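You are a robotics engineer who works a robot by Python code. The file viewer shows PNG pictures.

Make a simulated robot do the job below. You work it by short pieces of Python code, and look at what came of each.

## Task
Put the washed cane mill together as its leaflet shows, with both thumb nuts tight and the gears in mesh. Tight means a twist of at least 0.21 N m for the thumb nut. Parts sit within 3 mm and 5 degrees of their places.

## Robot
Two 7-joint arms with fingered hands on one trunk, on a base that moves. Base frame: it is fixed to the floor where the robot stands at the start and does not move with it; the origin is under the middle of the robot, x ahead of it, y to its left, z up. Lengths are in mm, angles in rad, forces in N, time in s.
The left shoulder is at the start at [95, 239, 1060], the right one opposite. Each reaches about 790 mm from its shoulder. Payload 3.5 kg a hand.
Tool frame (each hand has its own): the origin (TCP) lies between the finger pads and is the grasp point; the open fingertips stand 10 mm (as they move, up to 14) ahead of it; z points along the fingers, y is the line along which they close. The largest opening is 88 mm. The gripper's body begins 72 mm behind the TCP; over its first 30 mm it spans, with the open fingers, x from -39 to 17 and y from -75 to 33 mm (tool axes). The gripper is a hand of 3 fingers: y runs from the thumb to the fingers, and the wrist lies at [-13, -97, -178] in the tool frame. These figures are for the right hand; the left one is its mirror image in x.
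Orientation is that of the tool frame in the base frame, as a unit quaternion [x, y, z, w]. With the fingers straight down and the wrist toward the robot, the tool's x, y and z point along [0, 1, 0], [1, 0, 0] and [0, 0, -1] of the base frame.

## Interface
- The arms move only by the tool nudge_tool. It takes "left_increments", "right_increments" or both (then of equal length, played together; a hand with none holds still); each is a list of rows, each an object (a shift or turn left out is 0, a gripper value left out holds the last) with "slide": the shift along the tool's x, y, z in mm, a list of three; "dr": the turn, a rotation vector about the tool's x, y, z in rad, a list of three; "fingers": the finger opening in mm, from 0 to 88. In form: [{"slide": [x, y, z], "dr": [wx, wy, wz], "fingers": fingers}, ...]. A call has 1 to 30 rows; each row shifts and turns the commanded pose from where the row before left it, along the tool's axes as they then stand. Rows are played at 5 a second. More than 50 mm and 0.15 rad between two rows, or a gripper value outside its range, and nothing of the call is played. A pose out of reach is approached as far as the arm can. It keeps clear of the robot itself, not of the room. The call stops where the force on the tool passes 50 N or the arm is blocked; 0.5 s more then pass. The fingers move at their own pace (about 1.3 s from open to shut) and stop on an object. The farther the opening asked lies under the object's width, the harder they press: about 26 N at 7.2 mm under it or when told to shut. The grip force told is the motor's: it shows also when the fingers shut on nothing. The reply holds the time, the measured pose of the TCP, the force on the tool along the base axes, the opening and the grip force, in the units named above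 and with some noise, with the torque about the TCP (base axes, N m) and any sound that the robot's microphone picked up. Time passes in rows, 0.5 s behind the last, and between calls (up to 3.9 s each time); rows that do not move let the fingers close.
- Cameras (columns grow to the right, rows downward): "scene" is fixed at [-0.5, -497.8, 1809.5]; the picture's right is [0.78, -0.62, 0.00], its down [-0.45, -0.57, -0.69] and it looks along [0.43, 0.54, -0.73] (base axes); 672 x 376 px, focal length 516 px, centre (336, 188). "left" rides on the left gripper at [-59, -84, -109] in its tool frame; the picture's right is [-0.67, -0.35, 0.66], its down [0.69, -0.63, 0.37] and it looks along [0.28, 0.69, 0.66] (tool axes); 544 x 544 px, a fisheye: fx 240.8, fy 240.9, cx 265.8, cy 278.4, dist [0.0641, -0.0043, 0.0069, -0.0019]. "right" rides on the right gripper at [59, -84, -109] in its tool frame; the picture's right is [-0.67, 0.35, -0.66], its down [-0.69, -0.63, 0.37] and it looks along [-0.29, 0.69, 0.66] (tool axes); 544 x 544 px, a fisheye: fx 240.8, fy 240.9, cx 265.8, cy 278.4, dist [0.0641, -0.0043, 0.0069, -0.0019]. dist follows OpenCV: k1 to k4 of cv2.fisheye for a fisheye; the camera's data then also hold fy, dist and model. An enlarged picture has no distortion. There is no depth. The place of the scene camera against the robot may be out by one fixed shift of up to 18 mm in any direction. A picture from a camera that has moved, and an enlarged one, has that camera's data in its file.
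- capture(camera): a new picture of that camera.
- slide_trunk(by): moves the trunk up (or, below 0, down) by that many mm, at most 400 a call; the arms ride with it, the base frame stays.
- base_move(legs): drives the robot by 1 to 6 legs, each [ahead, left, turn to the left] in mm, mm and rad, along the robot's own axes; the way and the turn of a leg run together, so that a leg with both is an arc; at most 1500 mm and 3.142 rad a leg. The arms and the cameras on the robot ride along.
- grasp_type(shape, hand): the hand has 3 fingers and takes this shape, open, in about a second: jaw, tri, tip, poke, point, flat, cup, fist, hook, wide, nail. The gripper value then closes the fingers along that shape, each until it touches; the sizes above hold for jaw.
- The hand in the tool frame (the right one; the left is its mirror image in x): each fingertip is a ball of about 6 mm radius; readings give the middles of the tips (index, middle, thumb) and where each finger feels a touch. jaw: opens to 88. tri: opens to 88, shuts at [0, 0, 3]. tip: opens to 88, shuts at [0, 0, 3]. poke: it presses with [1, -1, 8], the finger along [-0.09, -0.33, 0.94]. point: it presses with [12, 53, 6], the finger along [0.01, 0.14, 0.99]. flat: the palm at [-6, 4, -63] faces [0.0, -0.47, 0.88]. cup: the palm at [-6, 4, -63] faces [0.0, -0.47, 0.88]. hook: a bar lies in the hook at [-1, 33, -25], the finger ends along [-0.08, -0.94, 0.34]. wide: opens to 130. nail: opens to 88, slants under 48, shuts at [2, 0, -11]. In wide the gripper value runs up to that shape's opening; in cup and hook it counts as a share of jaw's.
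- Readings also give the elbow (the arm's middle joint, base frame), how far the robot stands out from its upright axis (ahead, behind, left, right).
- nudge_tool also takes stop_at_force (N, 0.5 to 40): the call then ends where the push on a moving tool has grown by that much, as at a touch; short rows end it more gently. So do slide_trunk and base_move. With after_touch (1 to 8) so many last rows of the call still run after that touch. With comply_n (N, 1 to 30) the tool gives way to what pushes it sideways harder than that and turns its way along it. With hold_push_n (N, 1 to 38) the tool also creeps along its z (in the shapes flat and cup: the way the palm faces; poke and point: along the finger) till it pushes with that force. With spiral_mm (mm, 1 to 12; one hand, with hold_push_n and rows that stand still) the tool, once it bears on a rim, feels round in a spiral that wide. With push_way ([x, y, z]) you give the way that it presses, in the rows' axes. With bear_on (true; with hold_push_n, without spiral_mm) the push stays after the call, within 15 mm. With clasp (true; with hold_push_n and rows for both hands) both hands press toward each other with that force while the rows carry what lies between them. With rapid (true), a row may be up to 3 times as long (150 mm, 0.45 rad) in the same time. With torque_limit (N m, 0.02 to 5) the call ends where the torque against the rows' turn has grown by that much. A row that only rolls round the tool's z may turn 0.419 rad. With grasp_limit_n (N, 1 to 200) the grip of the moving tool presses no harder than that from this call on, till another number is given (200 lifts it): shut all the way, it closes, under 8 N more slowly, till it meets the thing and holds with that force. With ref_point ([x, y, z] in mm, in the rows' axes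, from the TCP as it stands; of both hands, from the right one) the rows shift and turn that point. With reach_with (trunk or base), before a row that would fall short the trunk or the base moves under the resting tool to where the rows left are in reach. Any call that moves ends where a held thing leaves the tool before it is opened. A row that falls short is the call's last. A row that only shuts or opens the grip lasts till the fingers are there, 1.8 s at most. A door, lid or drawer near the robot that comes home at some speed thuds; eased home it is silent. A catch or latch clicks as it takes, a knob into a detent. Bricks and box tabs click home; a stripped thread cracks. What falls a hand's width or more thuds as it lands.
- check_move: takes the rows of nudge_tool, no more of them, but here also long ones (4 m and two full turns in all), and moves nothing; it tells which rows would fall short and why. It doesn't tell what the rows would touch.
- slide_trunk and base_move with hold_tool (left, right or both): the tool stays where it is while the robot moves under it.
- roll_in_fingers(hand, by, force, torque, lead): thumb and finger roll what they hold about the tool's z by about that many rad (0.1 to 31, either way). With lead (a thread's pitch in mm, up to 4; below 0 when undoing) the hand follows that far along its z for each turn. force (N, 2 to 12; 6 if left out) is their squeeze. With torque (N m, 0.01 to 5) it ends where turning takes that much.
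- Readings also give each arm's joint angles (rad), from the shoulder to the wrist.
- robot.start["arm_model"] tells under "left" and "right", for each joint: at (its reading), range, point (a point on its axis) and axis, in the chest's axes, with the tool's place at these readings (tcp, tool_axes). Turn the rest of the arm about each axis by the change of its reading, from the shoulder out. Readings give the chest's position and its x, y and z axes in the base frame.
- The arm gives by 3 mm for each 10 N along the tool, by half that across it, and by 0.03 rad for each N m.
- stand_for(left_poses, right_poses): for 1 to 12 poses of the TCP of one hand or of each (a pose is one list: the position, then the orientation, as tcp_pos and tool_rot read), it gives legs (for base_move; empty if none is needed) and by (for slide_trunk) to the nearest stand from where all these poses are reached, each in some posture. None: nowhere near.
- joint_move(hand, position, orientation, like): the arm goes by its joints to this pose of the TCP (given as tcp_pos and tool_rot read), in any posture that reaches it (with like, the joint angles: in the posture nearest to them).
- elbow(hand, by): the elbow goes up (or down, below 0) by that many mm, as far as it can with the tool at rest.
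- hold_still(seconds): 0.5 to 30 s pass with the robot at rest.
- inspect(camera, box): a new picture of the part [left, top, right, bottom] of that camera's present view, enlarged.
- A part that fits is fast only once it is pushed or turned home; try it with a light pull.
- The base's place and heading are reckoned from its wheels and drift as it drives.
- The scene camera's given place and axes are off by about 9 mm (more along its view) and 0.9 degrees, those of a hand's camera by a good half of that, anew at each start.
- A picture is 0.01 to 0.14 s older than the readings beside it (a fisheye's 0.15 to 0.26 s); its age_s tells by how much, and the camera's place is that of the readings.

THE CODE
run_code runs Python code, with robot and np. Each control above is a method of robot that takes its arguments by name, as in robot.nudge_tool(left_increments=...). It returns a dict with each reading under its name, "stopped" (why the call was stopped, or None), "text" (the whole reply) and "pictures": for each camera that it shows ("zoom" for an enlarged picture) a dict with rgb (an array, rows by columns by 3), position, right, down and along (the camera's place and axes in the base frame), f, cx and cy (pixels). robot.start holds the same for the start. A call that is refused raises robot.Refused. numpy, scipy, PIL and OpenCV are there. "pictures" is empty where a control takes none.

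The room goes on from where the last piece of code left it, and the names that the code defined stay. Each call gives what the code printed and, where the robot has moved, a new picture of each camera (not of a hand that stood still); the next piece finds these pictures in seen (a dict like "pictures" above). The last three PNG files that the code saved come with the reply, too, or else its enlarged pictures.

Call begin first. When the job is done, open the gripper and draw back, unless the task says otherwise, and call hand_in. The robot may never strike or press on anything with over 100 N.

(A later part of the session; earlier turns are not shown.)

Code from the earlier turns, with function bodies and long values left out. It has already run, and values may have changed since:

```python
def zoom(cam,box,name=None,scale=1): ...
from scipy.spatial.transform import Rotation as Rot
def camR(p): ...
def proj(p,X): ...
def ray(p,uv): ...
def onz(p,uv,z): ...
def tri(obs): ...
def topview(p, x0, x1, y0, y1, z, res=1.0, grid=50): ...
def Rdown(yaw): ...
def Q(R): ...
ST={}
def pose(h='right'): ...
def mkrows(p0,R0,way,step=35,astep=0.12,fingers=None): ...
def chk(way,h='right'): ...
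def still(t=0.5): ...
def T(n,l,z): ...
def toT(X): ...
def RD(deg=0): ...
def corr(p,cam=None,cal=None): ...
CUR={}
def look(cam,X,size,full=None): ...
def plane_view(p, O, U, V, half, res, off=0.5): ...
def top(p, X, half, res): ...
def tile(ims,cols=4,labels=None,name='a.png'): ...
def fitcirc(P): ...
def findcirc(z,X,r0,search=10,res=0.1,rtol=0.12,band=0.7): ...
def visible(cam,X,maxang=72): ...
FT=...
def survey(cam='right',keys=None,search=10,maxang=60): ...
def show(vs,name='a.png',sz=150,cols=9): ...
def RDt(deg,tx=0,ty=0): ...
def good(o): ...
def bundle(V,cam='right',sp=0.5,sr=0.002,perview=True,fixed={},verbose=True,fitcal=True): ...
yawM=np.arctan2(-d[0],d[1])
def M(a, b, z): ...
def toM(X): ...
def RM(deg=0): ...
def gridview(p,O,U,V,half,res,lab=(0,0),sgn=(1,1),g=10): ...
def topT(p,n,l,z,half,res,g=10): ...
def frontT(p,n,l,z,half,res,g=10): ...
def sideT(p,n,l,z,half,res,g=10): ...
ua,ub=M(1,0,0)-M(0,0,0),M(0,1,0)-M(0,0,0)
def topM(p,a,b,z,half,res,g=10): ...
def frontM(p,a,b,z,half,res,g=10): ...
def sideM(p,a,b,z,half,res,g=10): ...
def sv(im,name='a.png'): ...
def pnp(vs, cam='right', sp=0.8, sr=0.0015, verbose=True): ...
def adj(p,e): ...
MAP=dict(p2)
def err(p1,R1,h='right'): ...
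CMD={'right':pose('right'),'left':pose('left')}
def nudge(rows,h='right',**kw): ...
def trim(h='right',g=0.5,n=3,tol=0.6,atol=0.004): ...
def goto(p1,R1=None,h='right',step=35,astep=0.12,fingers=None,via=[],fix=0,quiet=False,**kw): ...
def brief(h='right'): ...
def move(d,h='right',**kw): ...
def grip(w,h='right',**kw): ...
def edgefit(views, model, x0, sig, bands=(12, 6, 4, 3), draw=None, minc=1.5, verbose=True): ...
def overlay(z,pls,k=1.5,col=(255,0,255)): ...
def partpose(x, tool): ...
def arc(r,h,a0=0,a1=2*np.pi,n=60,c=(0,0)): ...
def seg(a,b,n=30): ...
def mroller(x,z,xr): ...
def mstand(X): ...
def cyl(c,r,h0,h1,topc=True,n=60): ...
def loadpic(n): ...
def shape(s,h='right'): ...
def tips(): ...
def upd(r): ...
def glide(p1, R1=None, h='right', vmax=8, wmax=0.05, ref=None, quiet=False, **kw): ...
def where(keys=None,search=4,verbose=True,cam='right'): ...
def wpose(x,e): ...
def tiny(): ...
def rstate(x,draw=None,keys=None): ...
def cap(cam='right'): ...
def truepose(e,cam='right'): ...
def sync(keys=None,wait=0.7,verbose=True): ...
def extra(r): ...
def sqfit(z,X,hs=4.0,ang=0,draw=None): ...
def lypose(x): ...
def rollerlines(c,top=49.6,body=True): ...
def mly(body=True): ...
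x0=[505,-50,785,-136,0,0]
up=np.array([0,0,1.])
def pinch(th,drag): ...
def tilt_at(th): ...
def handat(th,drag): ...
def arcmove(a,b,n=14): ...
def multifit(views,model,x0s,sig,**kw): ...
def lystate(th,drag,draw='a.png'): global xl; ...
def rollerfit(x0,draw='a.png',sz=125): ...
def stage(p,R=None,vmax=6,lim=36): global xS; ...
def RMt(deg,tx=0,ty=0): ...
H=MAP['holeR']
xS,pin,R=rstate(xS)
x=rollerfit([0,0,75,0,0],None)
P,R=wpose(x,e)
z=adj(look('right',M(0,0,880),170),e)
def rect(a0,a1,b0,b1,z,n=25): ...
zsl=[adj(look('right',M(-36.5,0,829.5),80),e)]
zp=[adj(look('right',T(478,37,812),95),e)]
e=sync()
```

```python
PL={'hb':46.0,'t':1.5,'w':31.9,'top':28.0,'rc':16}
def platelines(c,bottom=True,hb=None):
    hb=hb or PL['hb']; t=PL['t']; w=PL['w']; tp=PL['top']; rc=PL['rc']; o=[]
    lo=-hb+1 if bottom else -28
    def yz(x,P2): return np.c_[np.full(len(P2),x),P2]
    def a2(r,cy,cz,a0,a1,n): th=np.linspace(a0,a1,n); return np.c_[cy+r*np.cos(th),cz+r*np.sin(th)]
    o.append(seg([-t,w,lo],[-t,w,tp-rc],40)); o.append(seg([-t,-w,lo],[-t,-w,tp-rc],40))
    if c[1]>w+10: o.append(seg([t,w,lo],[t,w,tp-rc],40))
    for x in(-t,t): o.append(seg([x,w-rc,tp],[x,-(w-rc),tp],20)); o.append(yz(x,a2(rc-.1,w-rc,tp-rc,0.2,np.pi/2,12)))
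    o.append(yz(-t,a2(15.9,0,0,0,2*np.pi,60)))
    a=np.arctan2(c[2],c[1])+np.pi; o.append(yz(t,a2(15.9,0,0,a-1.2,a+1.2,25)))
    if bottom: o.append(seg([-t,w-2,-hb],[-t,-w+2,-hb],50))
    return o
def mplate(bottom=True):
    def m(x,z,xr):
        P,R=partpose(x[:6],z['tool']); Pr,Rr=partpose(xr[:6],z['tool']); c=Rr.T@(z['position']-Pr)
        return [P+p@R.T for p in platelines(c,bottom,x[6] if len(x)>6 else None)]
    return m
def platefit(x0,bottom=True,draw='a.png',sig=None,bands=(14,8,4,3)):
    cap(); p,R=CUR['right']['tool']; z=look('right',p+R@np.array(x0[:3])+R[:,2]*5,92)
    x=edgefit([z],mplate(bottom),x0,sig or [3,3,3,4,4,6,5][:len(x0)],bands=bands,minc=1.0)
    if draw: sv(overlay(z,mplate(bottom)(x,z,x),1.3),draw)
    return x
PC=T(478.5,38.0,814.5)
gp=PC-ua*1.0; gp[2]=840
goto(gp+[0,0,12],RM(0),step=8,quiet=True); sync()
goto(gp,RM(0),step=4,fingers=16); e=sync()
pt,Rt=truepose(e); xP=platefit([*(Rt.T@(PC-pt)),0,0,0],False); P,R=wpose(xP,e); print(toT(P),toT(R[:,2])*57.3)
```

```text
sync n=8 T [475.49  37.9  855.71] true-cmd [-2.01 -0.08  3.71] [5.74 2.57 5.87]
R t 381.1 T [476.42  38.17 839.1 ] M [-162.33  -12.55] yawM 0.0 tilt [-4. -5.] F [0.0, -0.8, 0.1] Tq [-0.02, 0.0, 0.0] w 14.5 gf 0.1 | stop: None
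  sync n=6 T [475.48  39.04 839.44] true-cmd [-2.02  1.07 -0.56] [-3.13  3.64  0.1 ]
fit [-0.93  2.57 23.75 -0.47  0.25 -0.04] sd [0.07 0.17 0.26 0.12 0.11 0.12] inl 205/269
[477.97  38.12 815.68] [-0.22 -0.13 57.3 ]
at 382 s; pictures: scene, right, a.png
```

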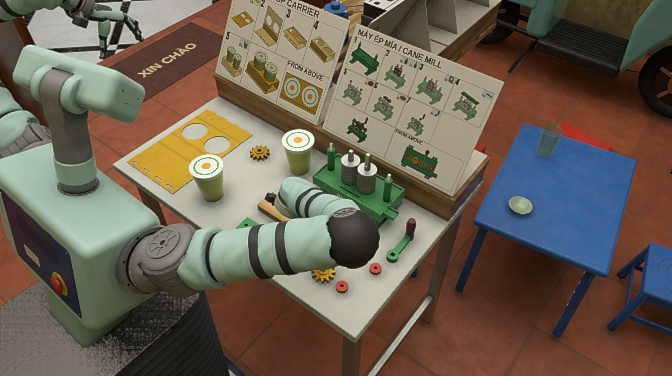

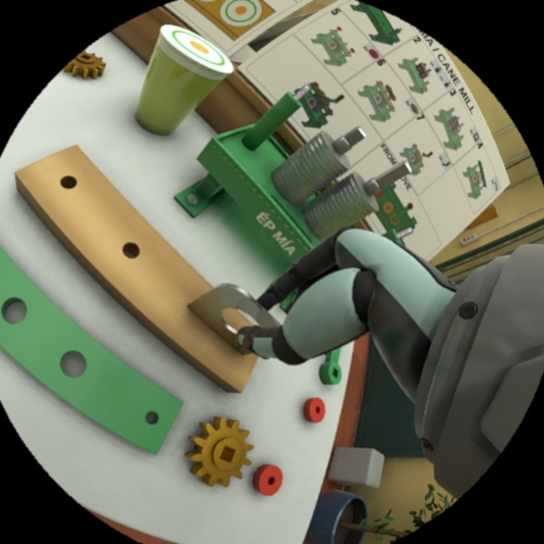

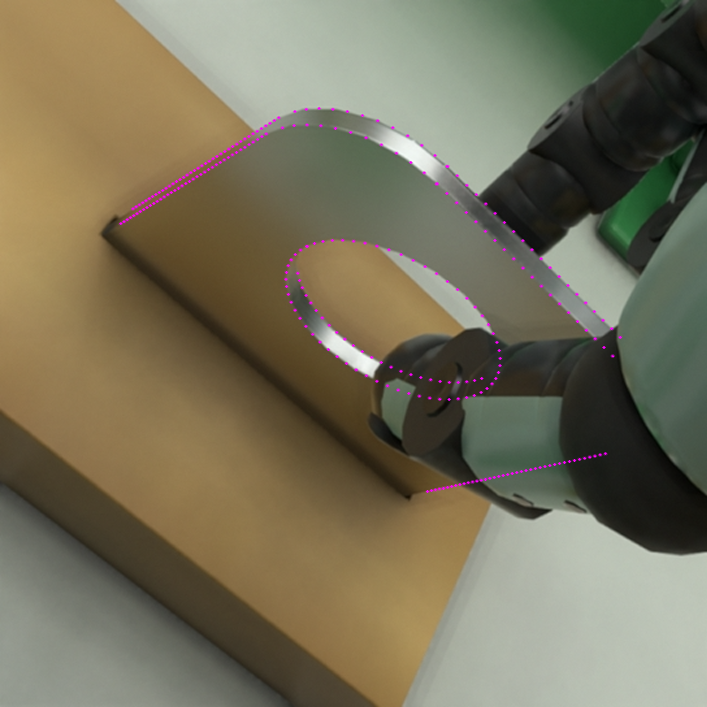

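```python
move(ua*0.8-ub*0.8+[0,0,1.0],quiet=True); sync()
grip(4); grip(0,grasp_limit_n=12); still(0.8); tips()
xP=platefit([0,1.5,25,0,0,0],False,None)
glide(CMD['right'][0]+[0,0,22],vmax=3); still(1); tips()
xP=platefit([*xP,46],True,'a.png')
```

```text
sync n=6 T [477.09  38.41 840.99] true-cmd [0.79 0.15 0.55] [ 0.07 -0.25 -0.13]
R t 384.3 T [477.4   37.95 840.  ] M [-161.36  -12.8 ] yawM 0.0 tilt [-4. -5.] F [0.6, 0.4, 0.1] Tq [0.0, -0.02, -0.02] w 6.5 gf 11.9 | stop: None
R t 384.8 T [477.32  38.07 840.3 ] M [-161.43  -12.67] yawM 0.0 tilt [-4. -5.] F [1.5, 0.4, -0.5] Tq [0.01, 0.02, 0.0] w 4.7 gf 12.4 | stop: None
   tips [[0.7, 4.8, 3.1], [-6.3, -2.2, -49.6], [1.0, -6.5, 0.9]] touch [[0.9, 1.7, 3.3], None, [-0.3, -1.4, 1.0]] mean [0.51, 0.31, 0.02]
fit [-1.31  1.29 24.99 -2.42  0.09 -2.16] sd [0.11 0.23 0.37 0.14 0.16 0.22] inl 139/269
R t 388.4 T [477.34  35.91 862.5 ] M [-161.46  -14.83] yawM 0.0 tilt [-4. -5.] F [0.6, -0.3, -1.7] Tq [0.03, 0.01, -0.03] w 4.7 gf 12.0 | stop: None
   tips [[0.7, 4.8, 3.1], [-6.3, -2.2, -49.6], [1.0, -6.5, 0.9]] touch [[1.4, 1.3, 1.6], None, [0.3, -1.1, 0.6]] mean [0.13, 0.18, -0.67]
fit [-2.81  3.79 28.06 -2.14 -2.03 -4.16 46.32] sd [0.14 0.27 0.44 0.23 0.18 0.23 0.47] inl 98/319
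at 389 s; pictures: scene, right, a.png
```

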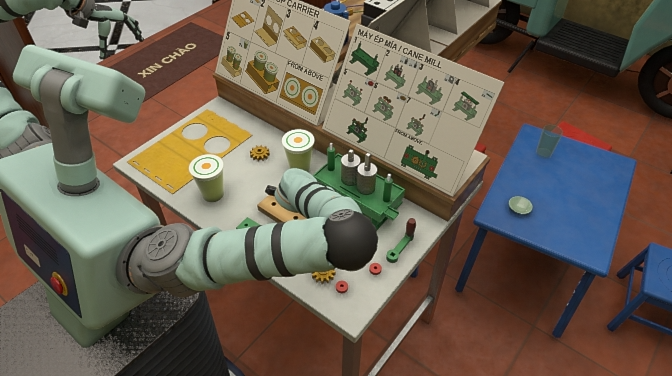

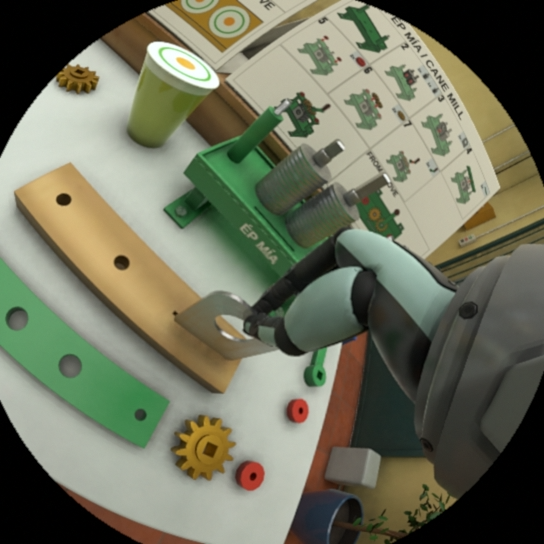

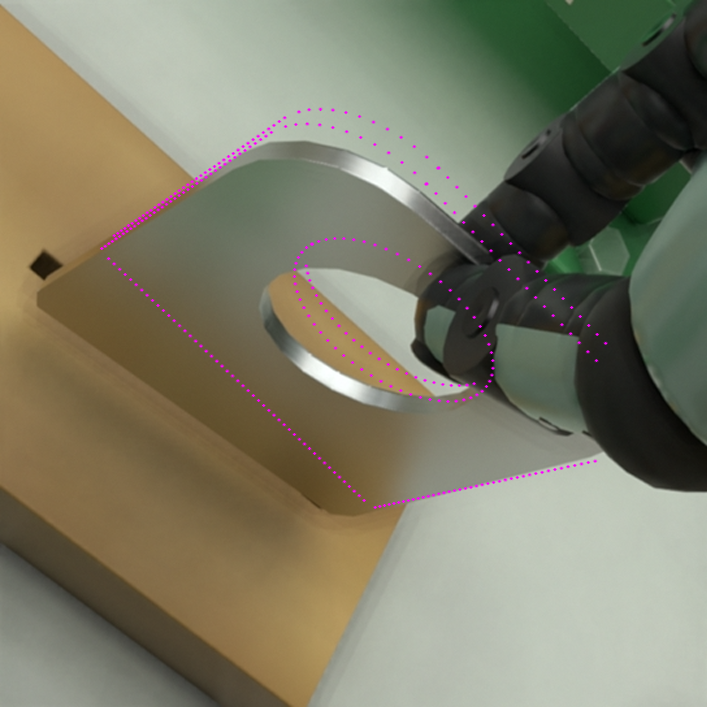

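```python
def platelines(c,bottom=True,hb=None):
    hb=hb or PL['hb']; t=PL['t']; w=PL['w']; tp=PL['top']; rc=PL['rc']; o=[]
    lo=-hb+5 if bottom else -28
    def yz(x,P2): return np.c_[np.full(len(P2),x),P2]
    def a2(r,cy,cz,a0,a1,n): th=np.linspace(a0,a1,n); return np.c_[cy+r*np.cos(th),cz+r*np.sin(th)]
    o.append(seg([-t,w,lo],[-t,w,tp-rc],40)); o.append(seg([-t,-w,lo],[-t,-w,tp-rc],40))
    if c[1]>w+10: o.append(seg([t,w,lo],[t,w,tp-rc],30))
    for x in(-t,t): o.append(seg([x,w-rc,tp],[x,4,tp],12)); o.append(yz(x,a2(rc-.1,w-rc,tp-rc,0.2,np.pi/2,14)))
    o.append(yz(-t,a2(15.9,0,0,-2.2,1.2,45)))
    a=np.arctan2(c[2],c[1])+np.pi; o.append(yz(t,a2(15.9,0,0,a+0.1,a+1.6,25)))
    if bottom: o.append(seg([-t,w-5,-hb],[-t,-w+5,-hb],50))
    return o
cap(); p,R=CUR['right']['tool']; z=look('right',p+R[:,2]*30,100)
x0s=[]
for tx in (0,4,8,12):
  for ty in (-3,2):
    for sp in (-10,-4,3,10):
        Rp=Rot.from_rotvec(np.radians([tx,ty,0])); c=np.array([0,0.5,2])+Rp.apply([0,0,23]); x0s.append([*c,tx,ty,sp,46])
xP=multifit([z],mplate(),x0s,[3,3,3,4,4,6,5],bands=(16,10,5,3),minc=1.0)
sv(overlay(z,mplate()(xP,z,xP),1.5))
```

```text
fit [-0.38 -2.59 25.85  1.96  0.42  4.22 48.08] sd [0.08 0.15 0.28 0.11 0.09 0.12 0.22] inl 268/282
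at 389 s; pictures: a.png
```

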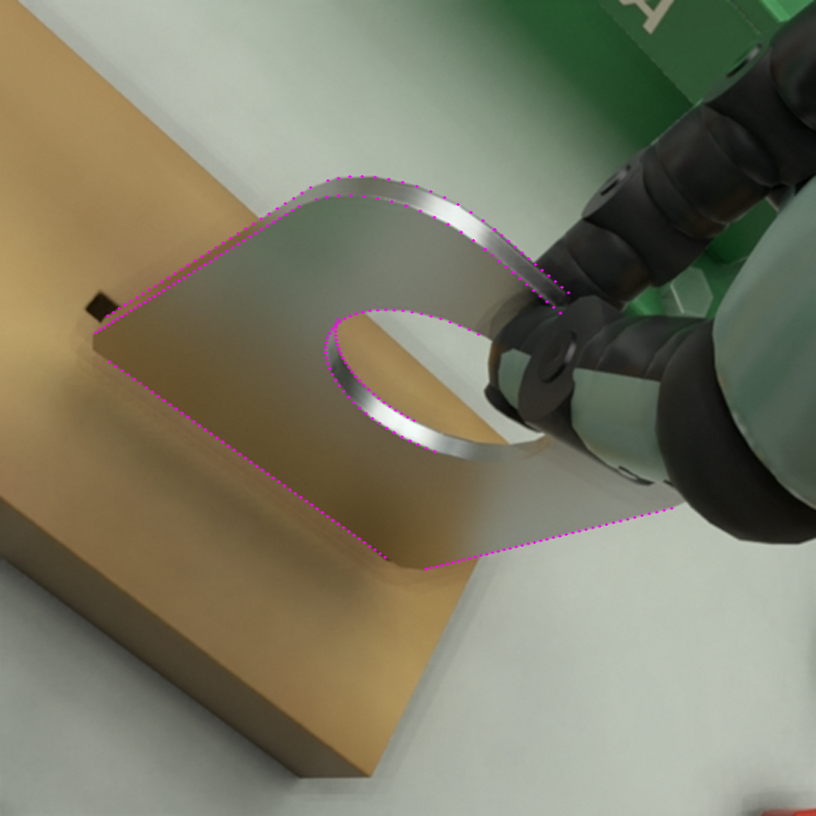

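```python
PL['hb']=48.0; xP=xP[:6]
RMill=np.c_[ua,ub,up]
def partmove(P,R,Pd,Rd,g=1.0,gr=1.0,e=None):
    # tool pose that takes the part from (P,R) to (Pd,Rd); applied as a relative move of the true pose
    pt,Rt=truepose(e); D=Rot.from_rotvec(gr*Rot.from_matrix(Rd@R.T).as_rotvec()).as_matrix()
    pn=P+g*(Pd-P)+D@(pt-P); pc,Rc=CMD['right']
    return pc+(pn-pt),D@Rc
def pstate(draw=None):
    global xP
    still(0.7); xP=platefit(xP,True,draw); e,v=where(verbose=False); P,R=wpose(xP,e); B=P-48*R[:,2]
    print('  bottom M',toM(B),'ends a %.2f %.2f'%(toM(B+29*R[:,1])[0],toM(B-29*R[:,1])[0]),'rot',np.degrees(Rot.from_matrix(RMill.T@R).as_rotvec()),'n',sum(good(o) for o in v.values()),'F',ST['right_mean force'])
    return B,R,e
SL=M(-37.0,0.1,829.53)
sync(wait=0); B,R,e=pstate()
p1,R1=partmove(B,R,SL+[0,0,16],RMill,e=e)
p=CMD['right'][0]
glide([p[0],p[1],p1[2]],R1,vmax=8); glide(p1,R1,vmax=8)
B,R,e=pstate('a.png')
```

```text
sync n=8 T [477.57  37.06 862.69] true-cmd [ 0.48 -1.35 -0.3 ] [ 0.08 -0.06 -0.03]
fit [-0.38 -2.63 25.84  2.02  0.41  4.25] sd [0.07 0.14 0.25 0.06 0.07 0.1 ] inl 268/282
  bottom M [-165.82  -13.88  788.9 ] ends a -167.96 -163.68 rot [0.38 2.23 4.25] n 8 F [-0.18, -0.02, -0.78]
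R t 392.7 T [477.74  35.41 919.2 ] M [-161.07  -15.34] yawM -4.3 tilt [40. -2.] F [-0.6, -0.2, -0.7] Tq [-0.02, -0.01, -0.01] w 4.8 gf 12.0 | stop: None
R t 397.8 T [603.74  53.45 917.6 ] M [-34.69  -0.22] yawM -4.2 tilt [40. -2.] F [0.9, -0.6, -0.9] Tq [0.0, -0.03, 0.0] w 4.8 gf 12.0 | stop: None
fit [-0.08 -3.36 25.51  3.23  0.54  4.33] sd [0.07 0.13 0.24 0.06 0.08 0.1 ] inl 258/282
  bottom M [-38.05   0.62 844.65] ends a -38.13 -37.96 rot [0.02 1.01 0.17] n 4 F [0.04, 0.1, -0.67]
at 398 s; pictures: scene, right, a.png
```

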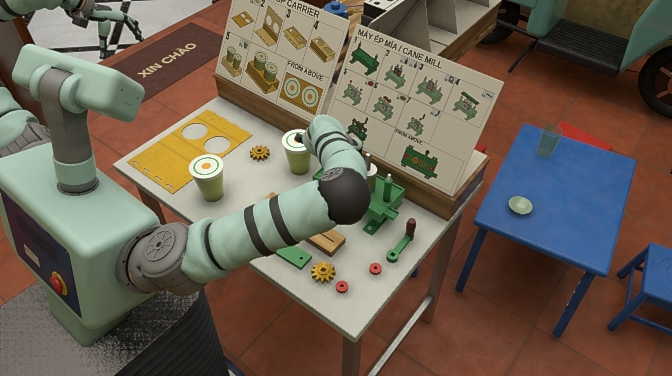

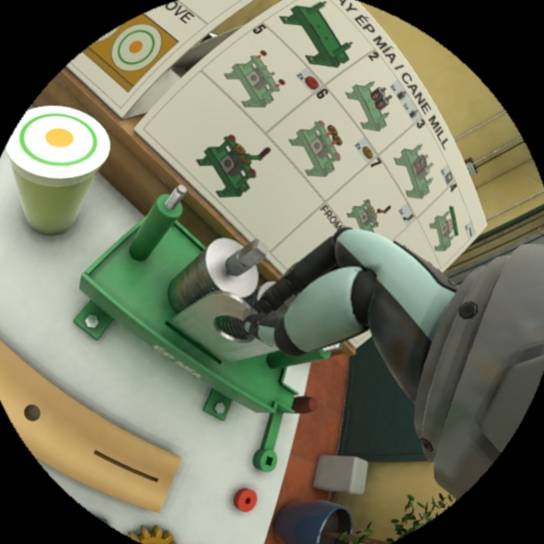

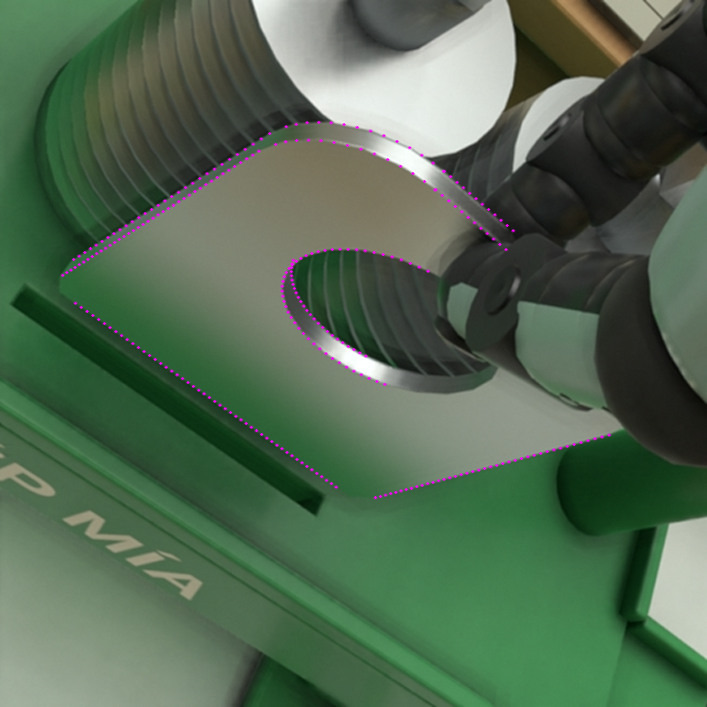

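```python
glide(*partmove(B,R,SL+[0,0,2.5],RMill,gr=0.7,e=e),vmax=2.5,quiet=True); B,R,e=pstate()
for i in range(5):
    d=toM(B)-toM(SL); yw=np.degrees(Rot.from_matrix(RMill.T@R).as_rotvec()[2])
    if abs(d[0])<0.35 and abs(d[1])<0.9 and abs(yw)<0.4: break
    glide(*partmove(B,R,SL+[0,0,2],RMill,g=0.7,gr=0.6,e=e),vmax=1,quiet=True); B,R,e=pstate()
r=move([0,0,-6],step=0.8,stop_at_force=2.5); B,R,e=pstate('a.png')
```

```text
fit [-0.05 -3.44 25.44  3.38  0.64  4.47] sd [0.07 0.14 0.25 0.06 0.08 0.11] inl 265/282
  bottom M [-36.98   1.32 833.81] ends a -36.87 -37.08 rot [ 0.05  0.53 -0.21] n 5 F [-0.05, 0.06, -1.02]
fit [ 1.34 -5.8  21.84  3.23  0.44  5.07] sd [0.08 0.15 0.29 0.07 0.1  0.13] inl 230/282
  bottom M [-39.49   1.77 834.38] ends a -39.94 -39.04 rot [0.13 0.08 0.89] n 5 F [-0.06, -0.09, -0.74]
fit [ 0.07 -3.85 25.21  3.7   0.34  3.51] sd [0.07 0.14 0.24 0.06 0.08 0.11] inl 268/282
  bottom M [-36.01  -1.36 830.8 ] ends a -35.42 -36.61 rot [ 0.03  0.59 -1.18] n 5 F [0.09, 0.5, 1.21]
fit [-0.07 -3.35 25.1   2.63  0.75  4.  ] sd [0.07 0.14 0.25 0.06 0.08 0.1 ] inl 269/282
  bottom M [-35.74  -0.53 830.81] ends a -35.64 -35.84 rot [-0.05 -0.76 -0.19] n 4 F [0.12, -0.31, 1.92]
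fit [-0.   -3.63 25.54  3.29  0.76  4.45] sd [0.07 0.14 0.25 0.06 0.08 0.1 ] inl 263/282
  bottom M [-36.39   0.14 830.86] ends a -36.52 -36.26 rot [ 0.02 -0.1   0.26] n 5 F [0.07, -0.33, -0.82]
fit [ 0.36 -3.64 25.54  3.16  0.82  2.83] sd [0.08 0.14 0.26 0.06 0.08 0.11] inl 263/282
  bottom M [-37.07   1.54 831.11] ends a -36.38 -37.76 rot [ 0.44  0.12 -1.36] n 5 F [0.33, 0.06, -1.1]
   > stopped in row 5 (right hand): the force on the tool changed by as much as was asked; the commanded pose now lies on the row's line, as far along as the tool got
R t 410.8 T [602.02  53.54 903.  ] M [-36.41  -0.09] yawM -4.3 tilt [55.  3.] F [0.3, 0.0, 0.6] Tq [0.0, 0.0, -0.01] w 5.0 gf 11.9 | stop: stopped in row 5 (right hand): the force on the tool changed by as much as was asked; the commanded pose now lies on the row's line, as far along as the tool got
fit [ 1.4  -5.1  21.62  2.35  0.8   4.91] sd [0.12 0.22 0.42 0.13 0.11 0.17] inl 215/282
  bottom M [-39.55   3.06 834.14] ends a -39.92 -39.17 rot [ 0.37 -0.69  0.73] n 5 F [-0.04, -0.05, 0.49]
at 411 s; pictures: scene, right, a.png
```

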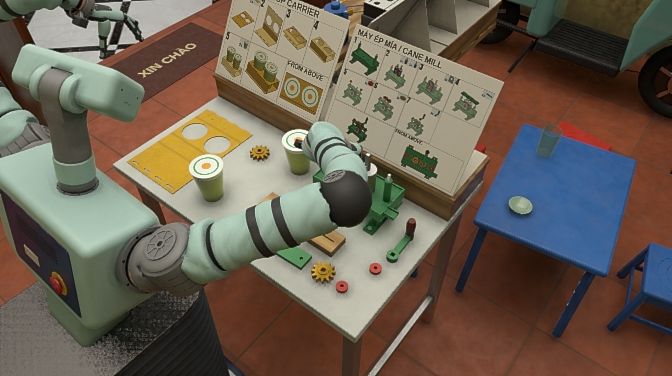

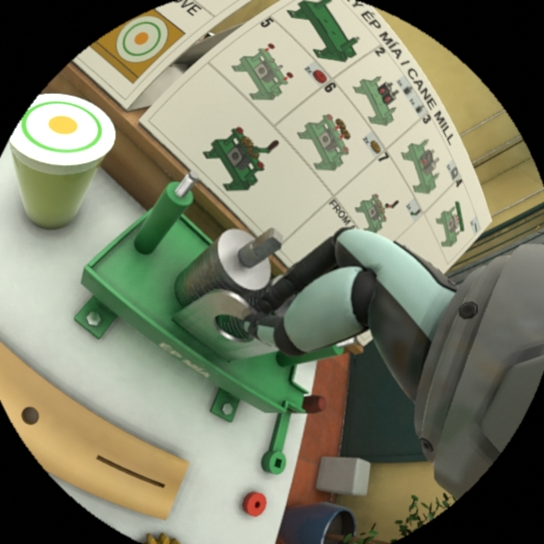

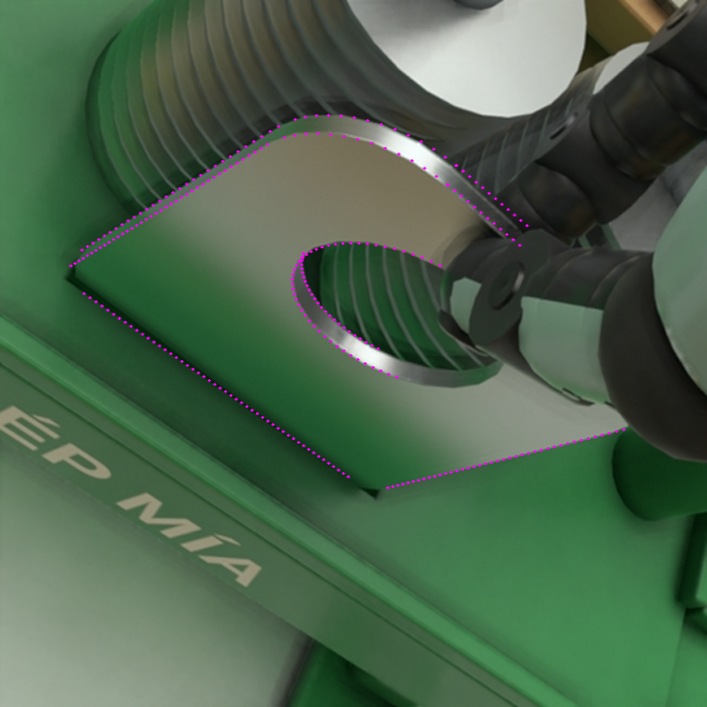

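```python
def slotview(e,name='a.png'):
    z1=adj(look('right',M(-37,20,830),34),e); z2=adj(look('right',M(-37,-20,830),34),e)
    g=lambda im:(255*(im/255.)**0.6).astype(np.uint8)
    a=g(topM(z1,-37,20,829.53,(16,7),0.04,2)); b=g(topM(z2,-37,-20,829.53,(16,7),0.04,2))
    sv(np.vstack([a,b]),name)
slotview(e)
```

```text
at 411 s; pictures: a.png
```

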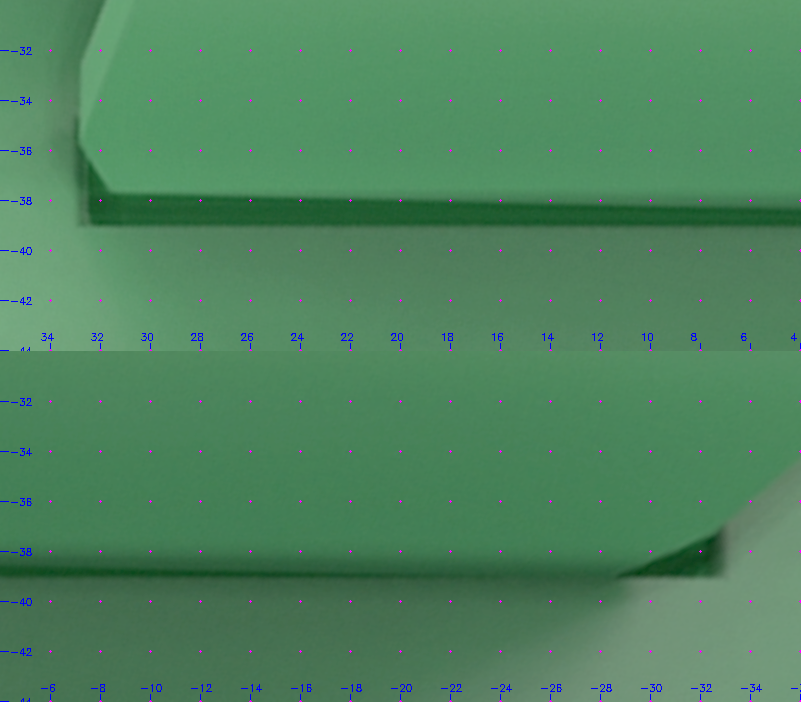

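```python
def yawby(deg,h='right'): return Rot.from_rotvec([0,0,np.radians(deg)]).as_matrix()@CMD[h][1]
glide(CMD['right'][0]+[0,0,1.5]-ub*0.7,yawby(1.3),vmax=0.7,quiet=True)
r=move([0,0,-6],step=0.8,stop_at_force=2.5); still(0.7); e,v=where(verbose=False); print(toM(truepose(e)[0]),ST['right_mean force']); slotview(e)
```

```text
> stopped in row 5 (right hand): the force on the tool changed by as much as was asked; the commanded pose now lies on the row's line, as far along as the tool got
R t 414.1 T [604.52  51.94 904.4 ] M [-33.94  -1.75] yawM -2.8 tilt [50.  1.] F [-0.8, 0.1, -1.0] Tq [0.01, -0.02, -0.01] w 5.2 gf 12.5 | stop: stopped in row 5 (right hand): the force on the tool changed by as much as was asked; the commanded pose now lies on the row's line, as far along as the tool got
[-34.93  -1.11 904.28] [0.07, -0.06, -0.47]
at 415 s; pictures: scene, a.png
```

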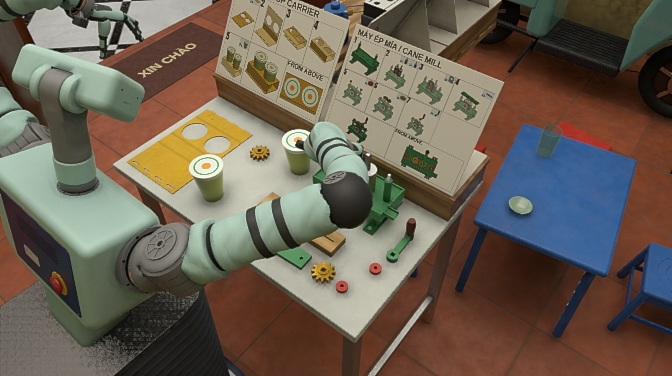

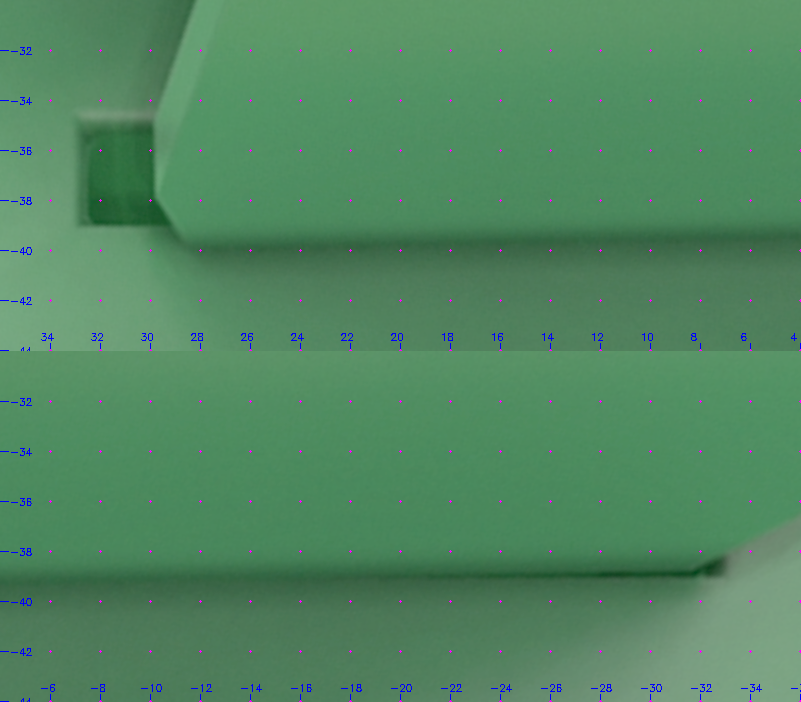

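```python
def tap(da,db,dy):
    glide(CMD['right'][0]+[0,0,1.2]+ub*db+ua*da,yawby(dy),vmax=0.7,quiet=True)
    r=move([0,0,-6],step=0.8,stop_at_force=2.5,quiet=True); still(0.7); e,v=where(verbose=False); print(toM(truepose(e)[0]),ST['right_mean force']); slotview(e); return e
e=tap(0.7,1.2,-0.6)
```

```text
> stopped in row 6 (right hand): the force on the tool changed by as much as was asked; the commanded pose now lies on the row's line, as far along as the tool got
[-34.3    1.01 903.95] [0.44, -0.33, -0.02]
at 418 s; pictures: scene, a.png
```

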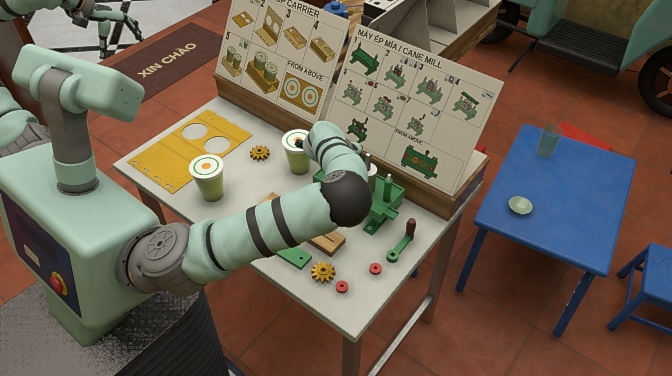

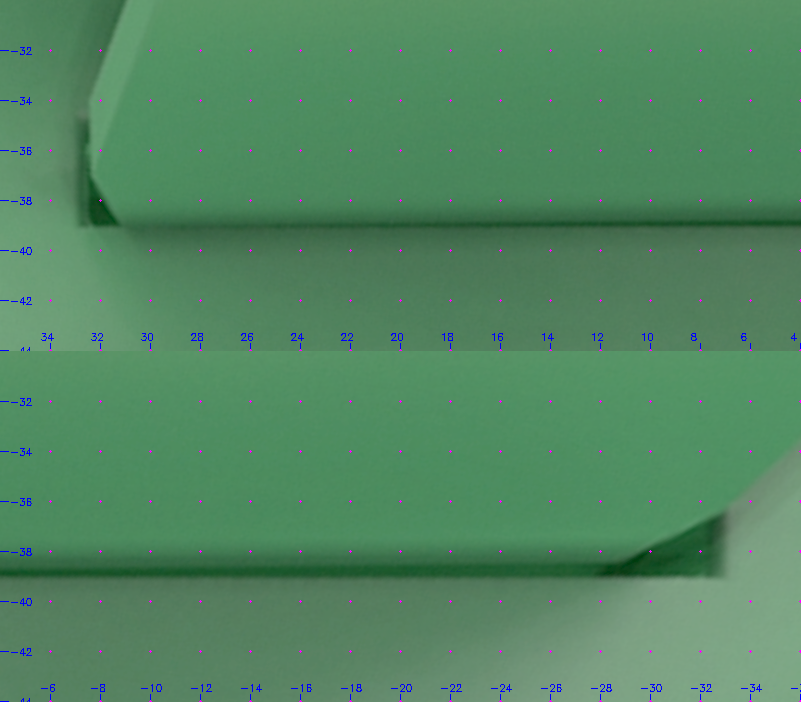

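```python
e=tap(0.4,-0.8,-0.3)
```

```text
[-33.14   0.27 899.58] [-0.1, 0.03, -0.8]
at 422 s; pictures: scene, right, a.png
```

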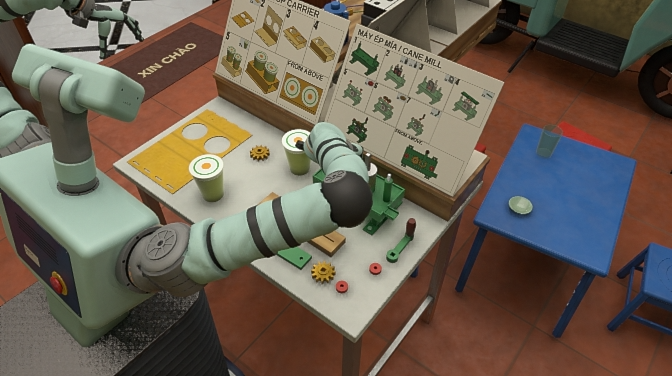

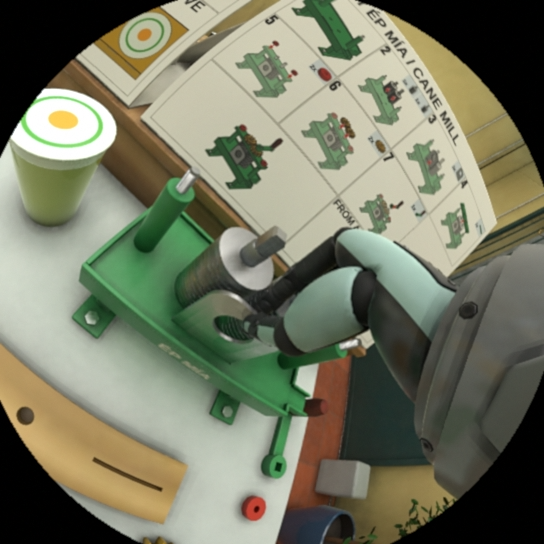

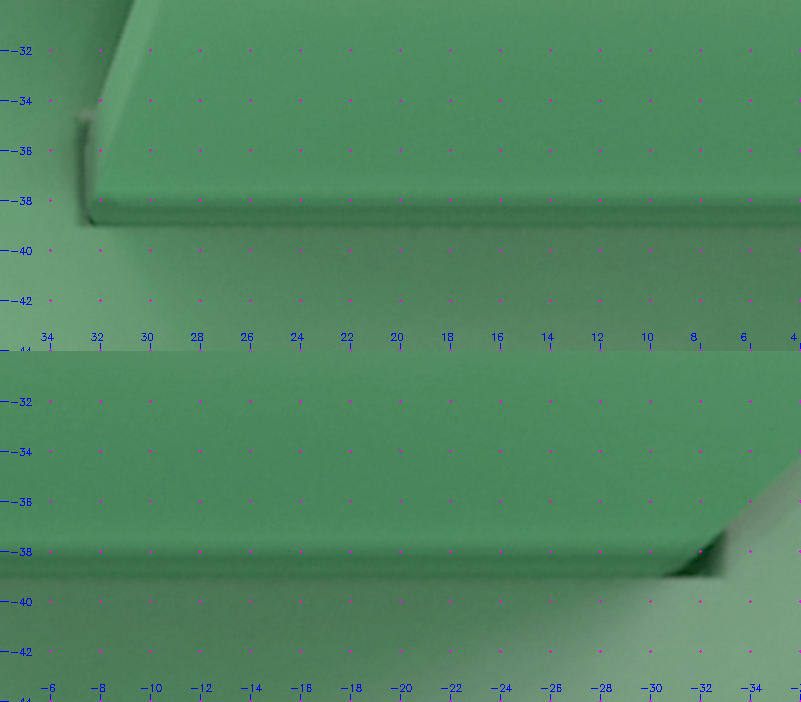

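```python
r=move(-ua*1.2+[0,0,-12],step=1.2,stop_at_force=4); still(0.6); e,v=where(verbose=False); print(toM(truepose(e)[0])); tips()
grip(9); still(0.3); brief()
move([0,0,35]-ua*2,step=5,stop_at_force=4); e=sync()
pt,Rt=truepose(e); Pd=M(-37,0,863.5); x0=[*(Rt.T@(Pd-pt)),3,0,3.5]
x=platefit(x0,False,'a.png'); P,R=wpose(x,e); print(toM(P),np.degrees(Rot.from_matrix(RMill.T@R).as_rotvec()))
z=adj(look('right',Pd,95),e); sv(frontM(z,-38.5,0,860,(42,38),0.15),'b.png')
```

```text
> stopped in row 11 (right hand): the force on the tool changed by as much as was asked; the commanded pose now lies on the row's line, as far along as the tool got
R t 424.8 T [603.41  53.32 891.5 ] M [-35.03  -0.34] yawM -3.8 tilt [50.  0.] F [1.1, -0.1, 1.3] Tq [-0.01, -0.01, -0.01] w 3.9 gf 12.4 | stop: stopped in row 11 (right hand): the force on the tool changed by as much as was asked; the commanded pose now lies on the row's line, as far along as the tool got
[-34.86   0.21 890.45]
   tips [[0.9, 4.7, 1.3], [-6.3, -2.2, -49.6], [-0.4, -5.7, 2.0]] touch [[0.8, 0.8, 1.6], None, [0.6, -2.9, 2.3]] mean [-0.6, 0.02, 0.44]
R t 426.1 T [603.75  53.04 891.  ] M [-34.69  -0.63] yawM -3.8 tilt [50.  0.] F [0.3, 1.0, 0.5] Tq [0.0, 0.03, -0.02] w 7.1 gf 0.2 | stop: None
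Traceback (most recent call last):
  File "code73", line 3, in <module>
    grip(9); still(0.3); brief()
             ~~~~~^^^^^
  File "code8", line 55, in still
    r=upd(robot.hold_still(seconds=t)); return r
          ~~~~~~~~~~~~~~~~^^^^^^^^^^^
Refused: 0.3 is not a number from 0.5 to 30
at 426 s; pictures: scene, right, 1569_zoom.png, 1570_zoom.png, 1571_zoom.png
```

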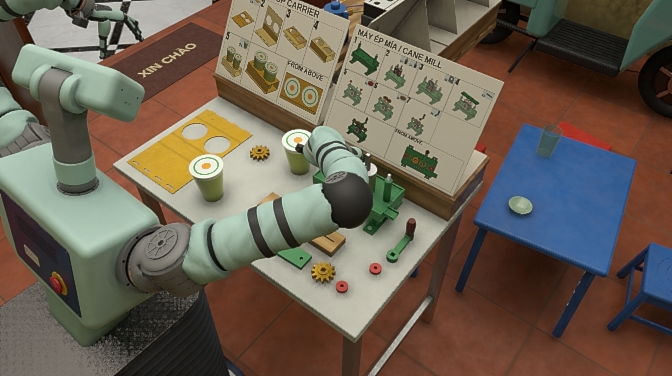

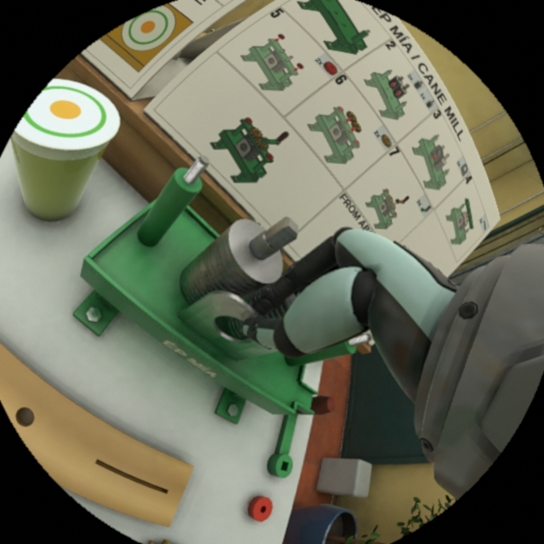

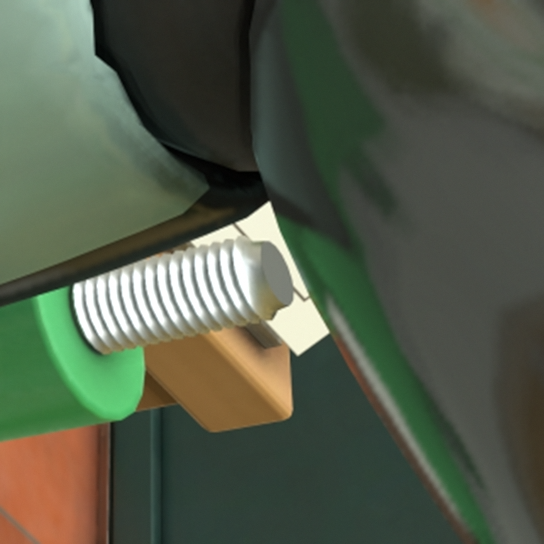

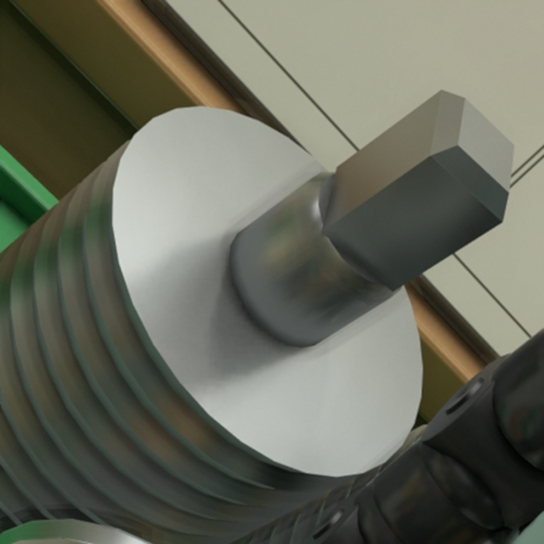

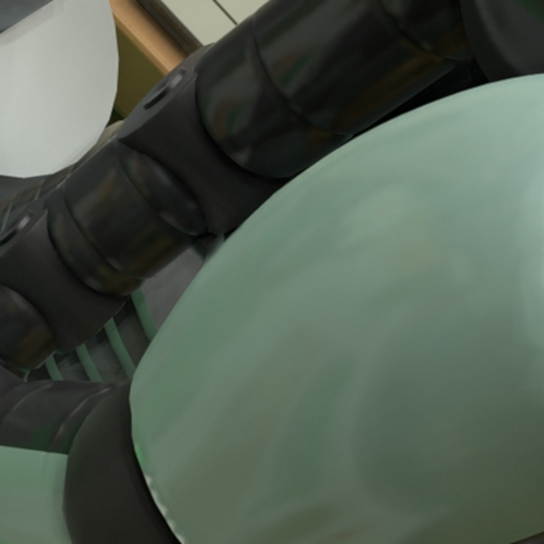

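```python
move([0,0,35]-ua*2,step=5,stop_at_force=4); e=sync()
Pd=M(-37,0,863.5)
z=adj(look('right',Pd,95),e); sv(frontM(z,-38.5,0,860,(42,38),0.15),'b.png')
```

```text
R t 428.1 T [600.66  52.51 926.6 ] M [-37.79  -1.08] yawM -3.8 tilt [50.  0.] F [-0.4, -0.1, 0.3] Tq [0.02, 0.01, 0.0] w 8.4 gf 0.0 | stop: None
  sync n=5 T [600.85  53.28 925.73] true-cmd [-0.56  0.01 -0.77] [0.19 0.09 0.03]
at 429 s; pictures: scene, right, b.png
```

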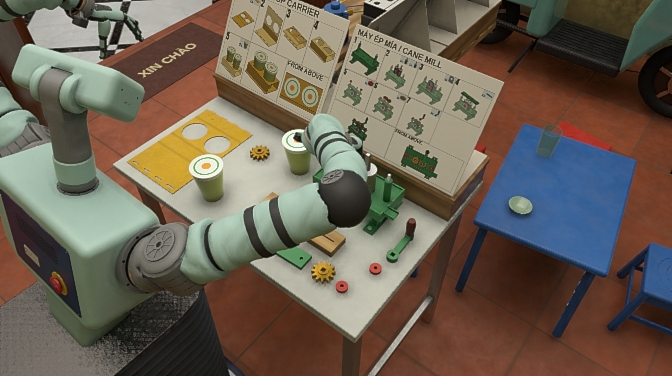

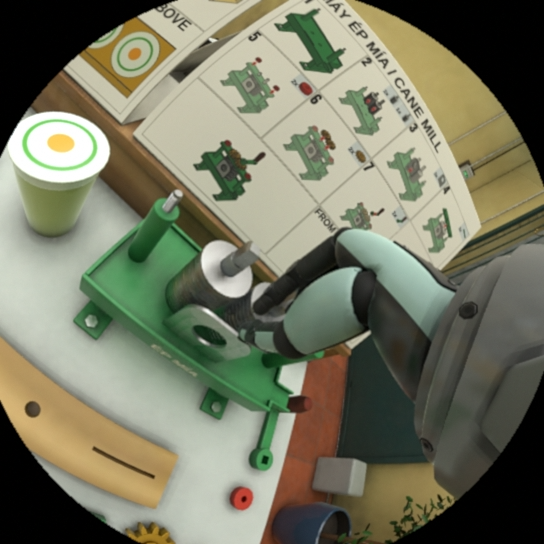

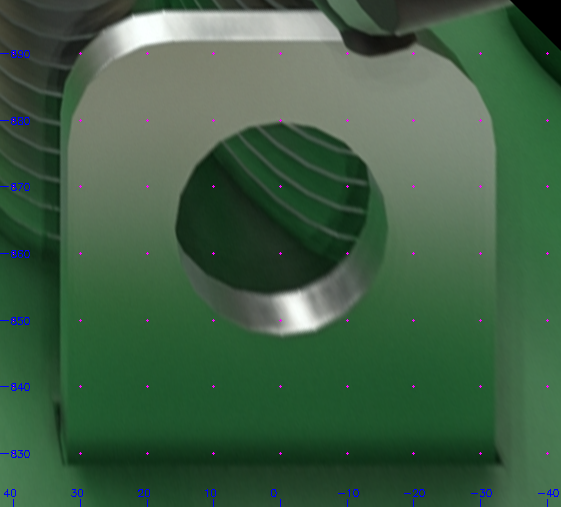

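```python
BC=(MAP['barL']+MAP['barR']+MAP['barM1']+MAP['barM2'])/4; d=MAP['barL']-MAP['barR']; yawB=np.degrees(np.arctan2(-d[0],d[1])-yawM); print(toT(BC),yawB)
p=CMD['right'][0]
way=[(M(-90,0,950),RM(0)),(BC+[0,0,130],RM(yawB)),(BC+[0,0,60],RM(yawB))]
chk(way+[(BC,RM(yawB))])
goto(*way[1],via=way[:1],quiet=True); shape('tri'); goto(*way[2],fingers=60); e=sync()
z=adj(look('right',BC,235),e)
a=topT(z,389,129.6,771.4,(115,36),0.2)
z=adj(look('right',BC+ub*40,70),e); b=frontT(z,389-21.5-2.8,170,766,(30,14),0.06,2)
tile([a,b],1)
print(ST['right_joint angles'])
```

```text
[388.97 129.56 771.38] 2.746626009029405
right hand would fall short: row 3, 4, 5 (row 3: joint 3, 4 at its end (1 is at the shoulder); short by 44.0 mm and 0.017 rad; another posture of the arm reaches the last pose; with reach_with the robot looks for a place from which the rows are in reach)
right fingertips at the last pose, as now bent (base frame): [[363.0, 217.0, 765.0], [351.0, 206.0, 809.0], [342.0, 210.0, 766.0]]
   > right hand out of reach, approached as far as the arm can: row 7 (row 7: joint 4 at its end (1 is at the shoulder); short by 16.0 mm and 0.0 rad)
R t 432.8 T [429.64 111.66 846.2 ] M [-207.4   62. ] yawM 1.9 tilt [ 5. -4.] F [-0.4, -0.2, -0.1] Tq [0.0, 0.02, -0.01] w 58.7 gf 0.1 | stop: None
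  sync n=9 T [428.63 112.09 845.77] true-cmd [ 39.67 -17.47  14.39] [ -2.77  -4.34 -12.76]
[2.238, 1.124, -2.241, 2.496, -2.808, 1.23, -1.386]
at 434 s; pictures: scene, right, a.png
```

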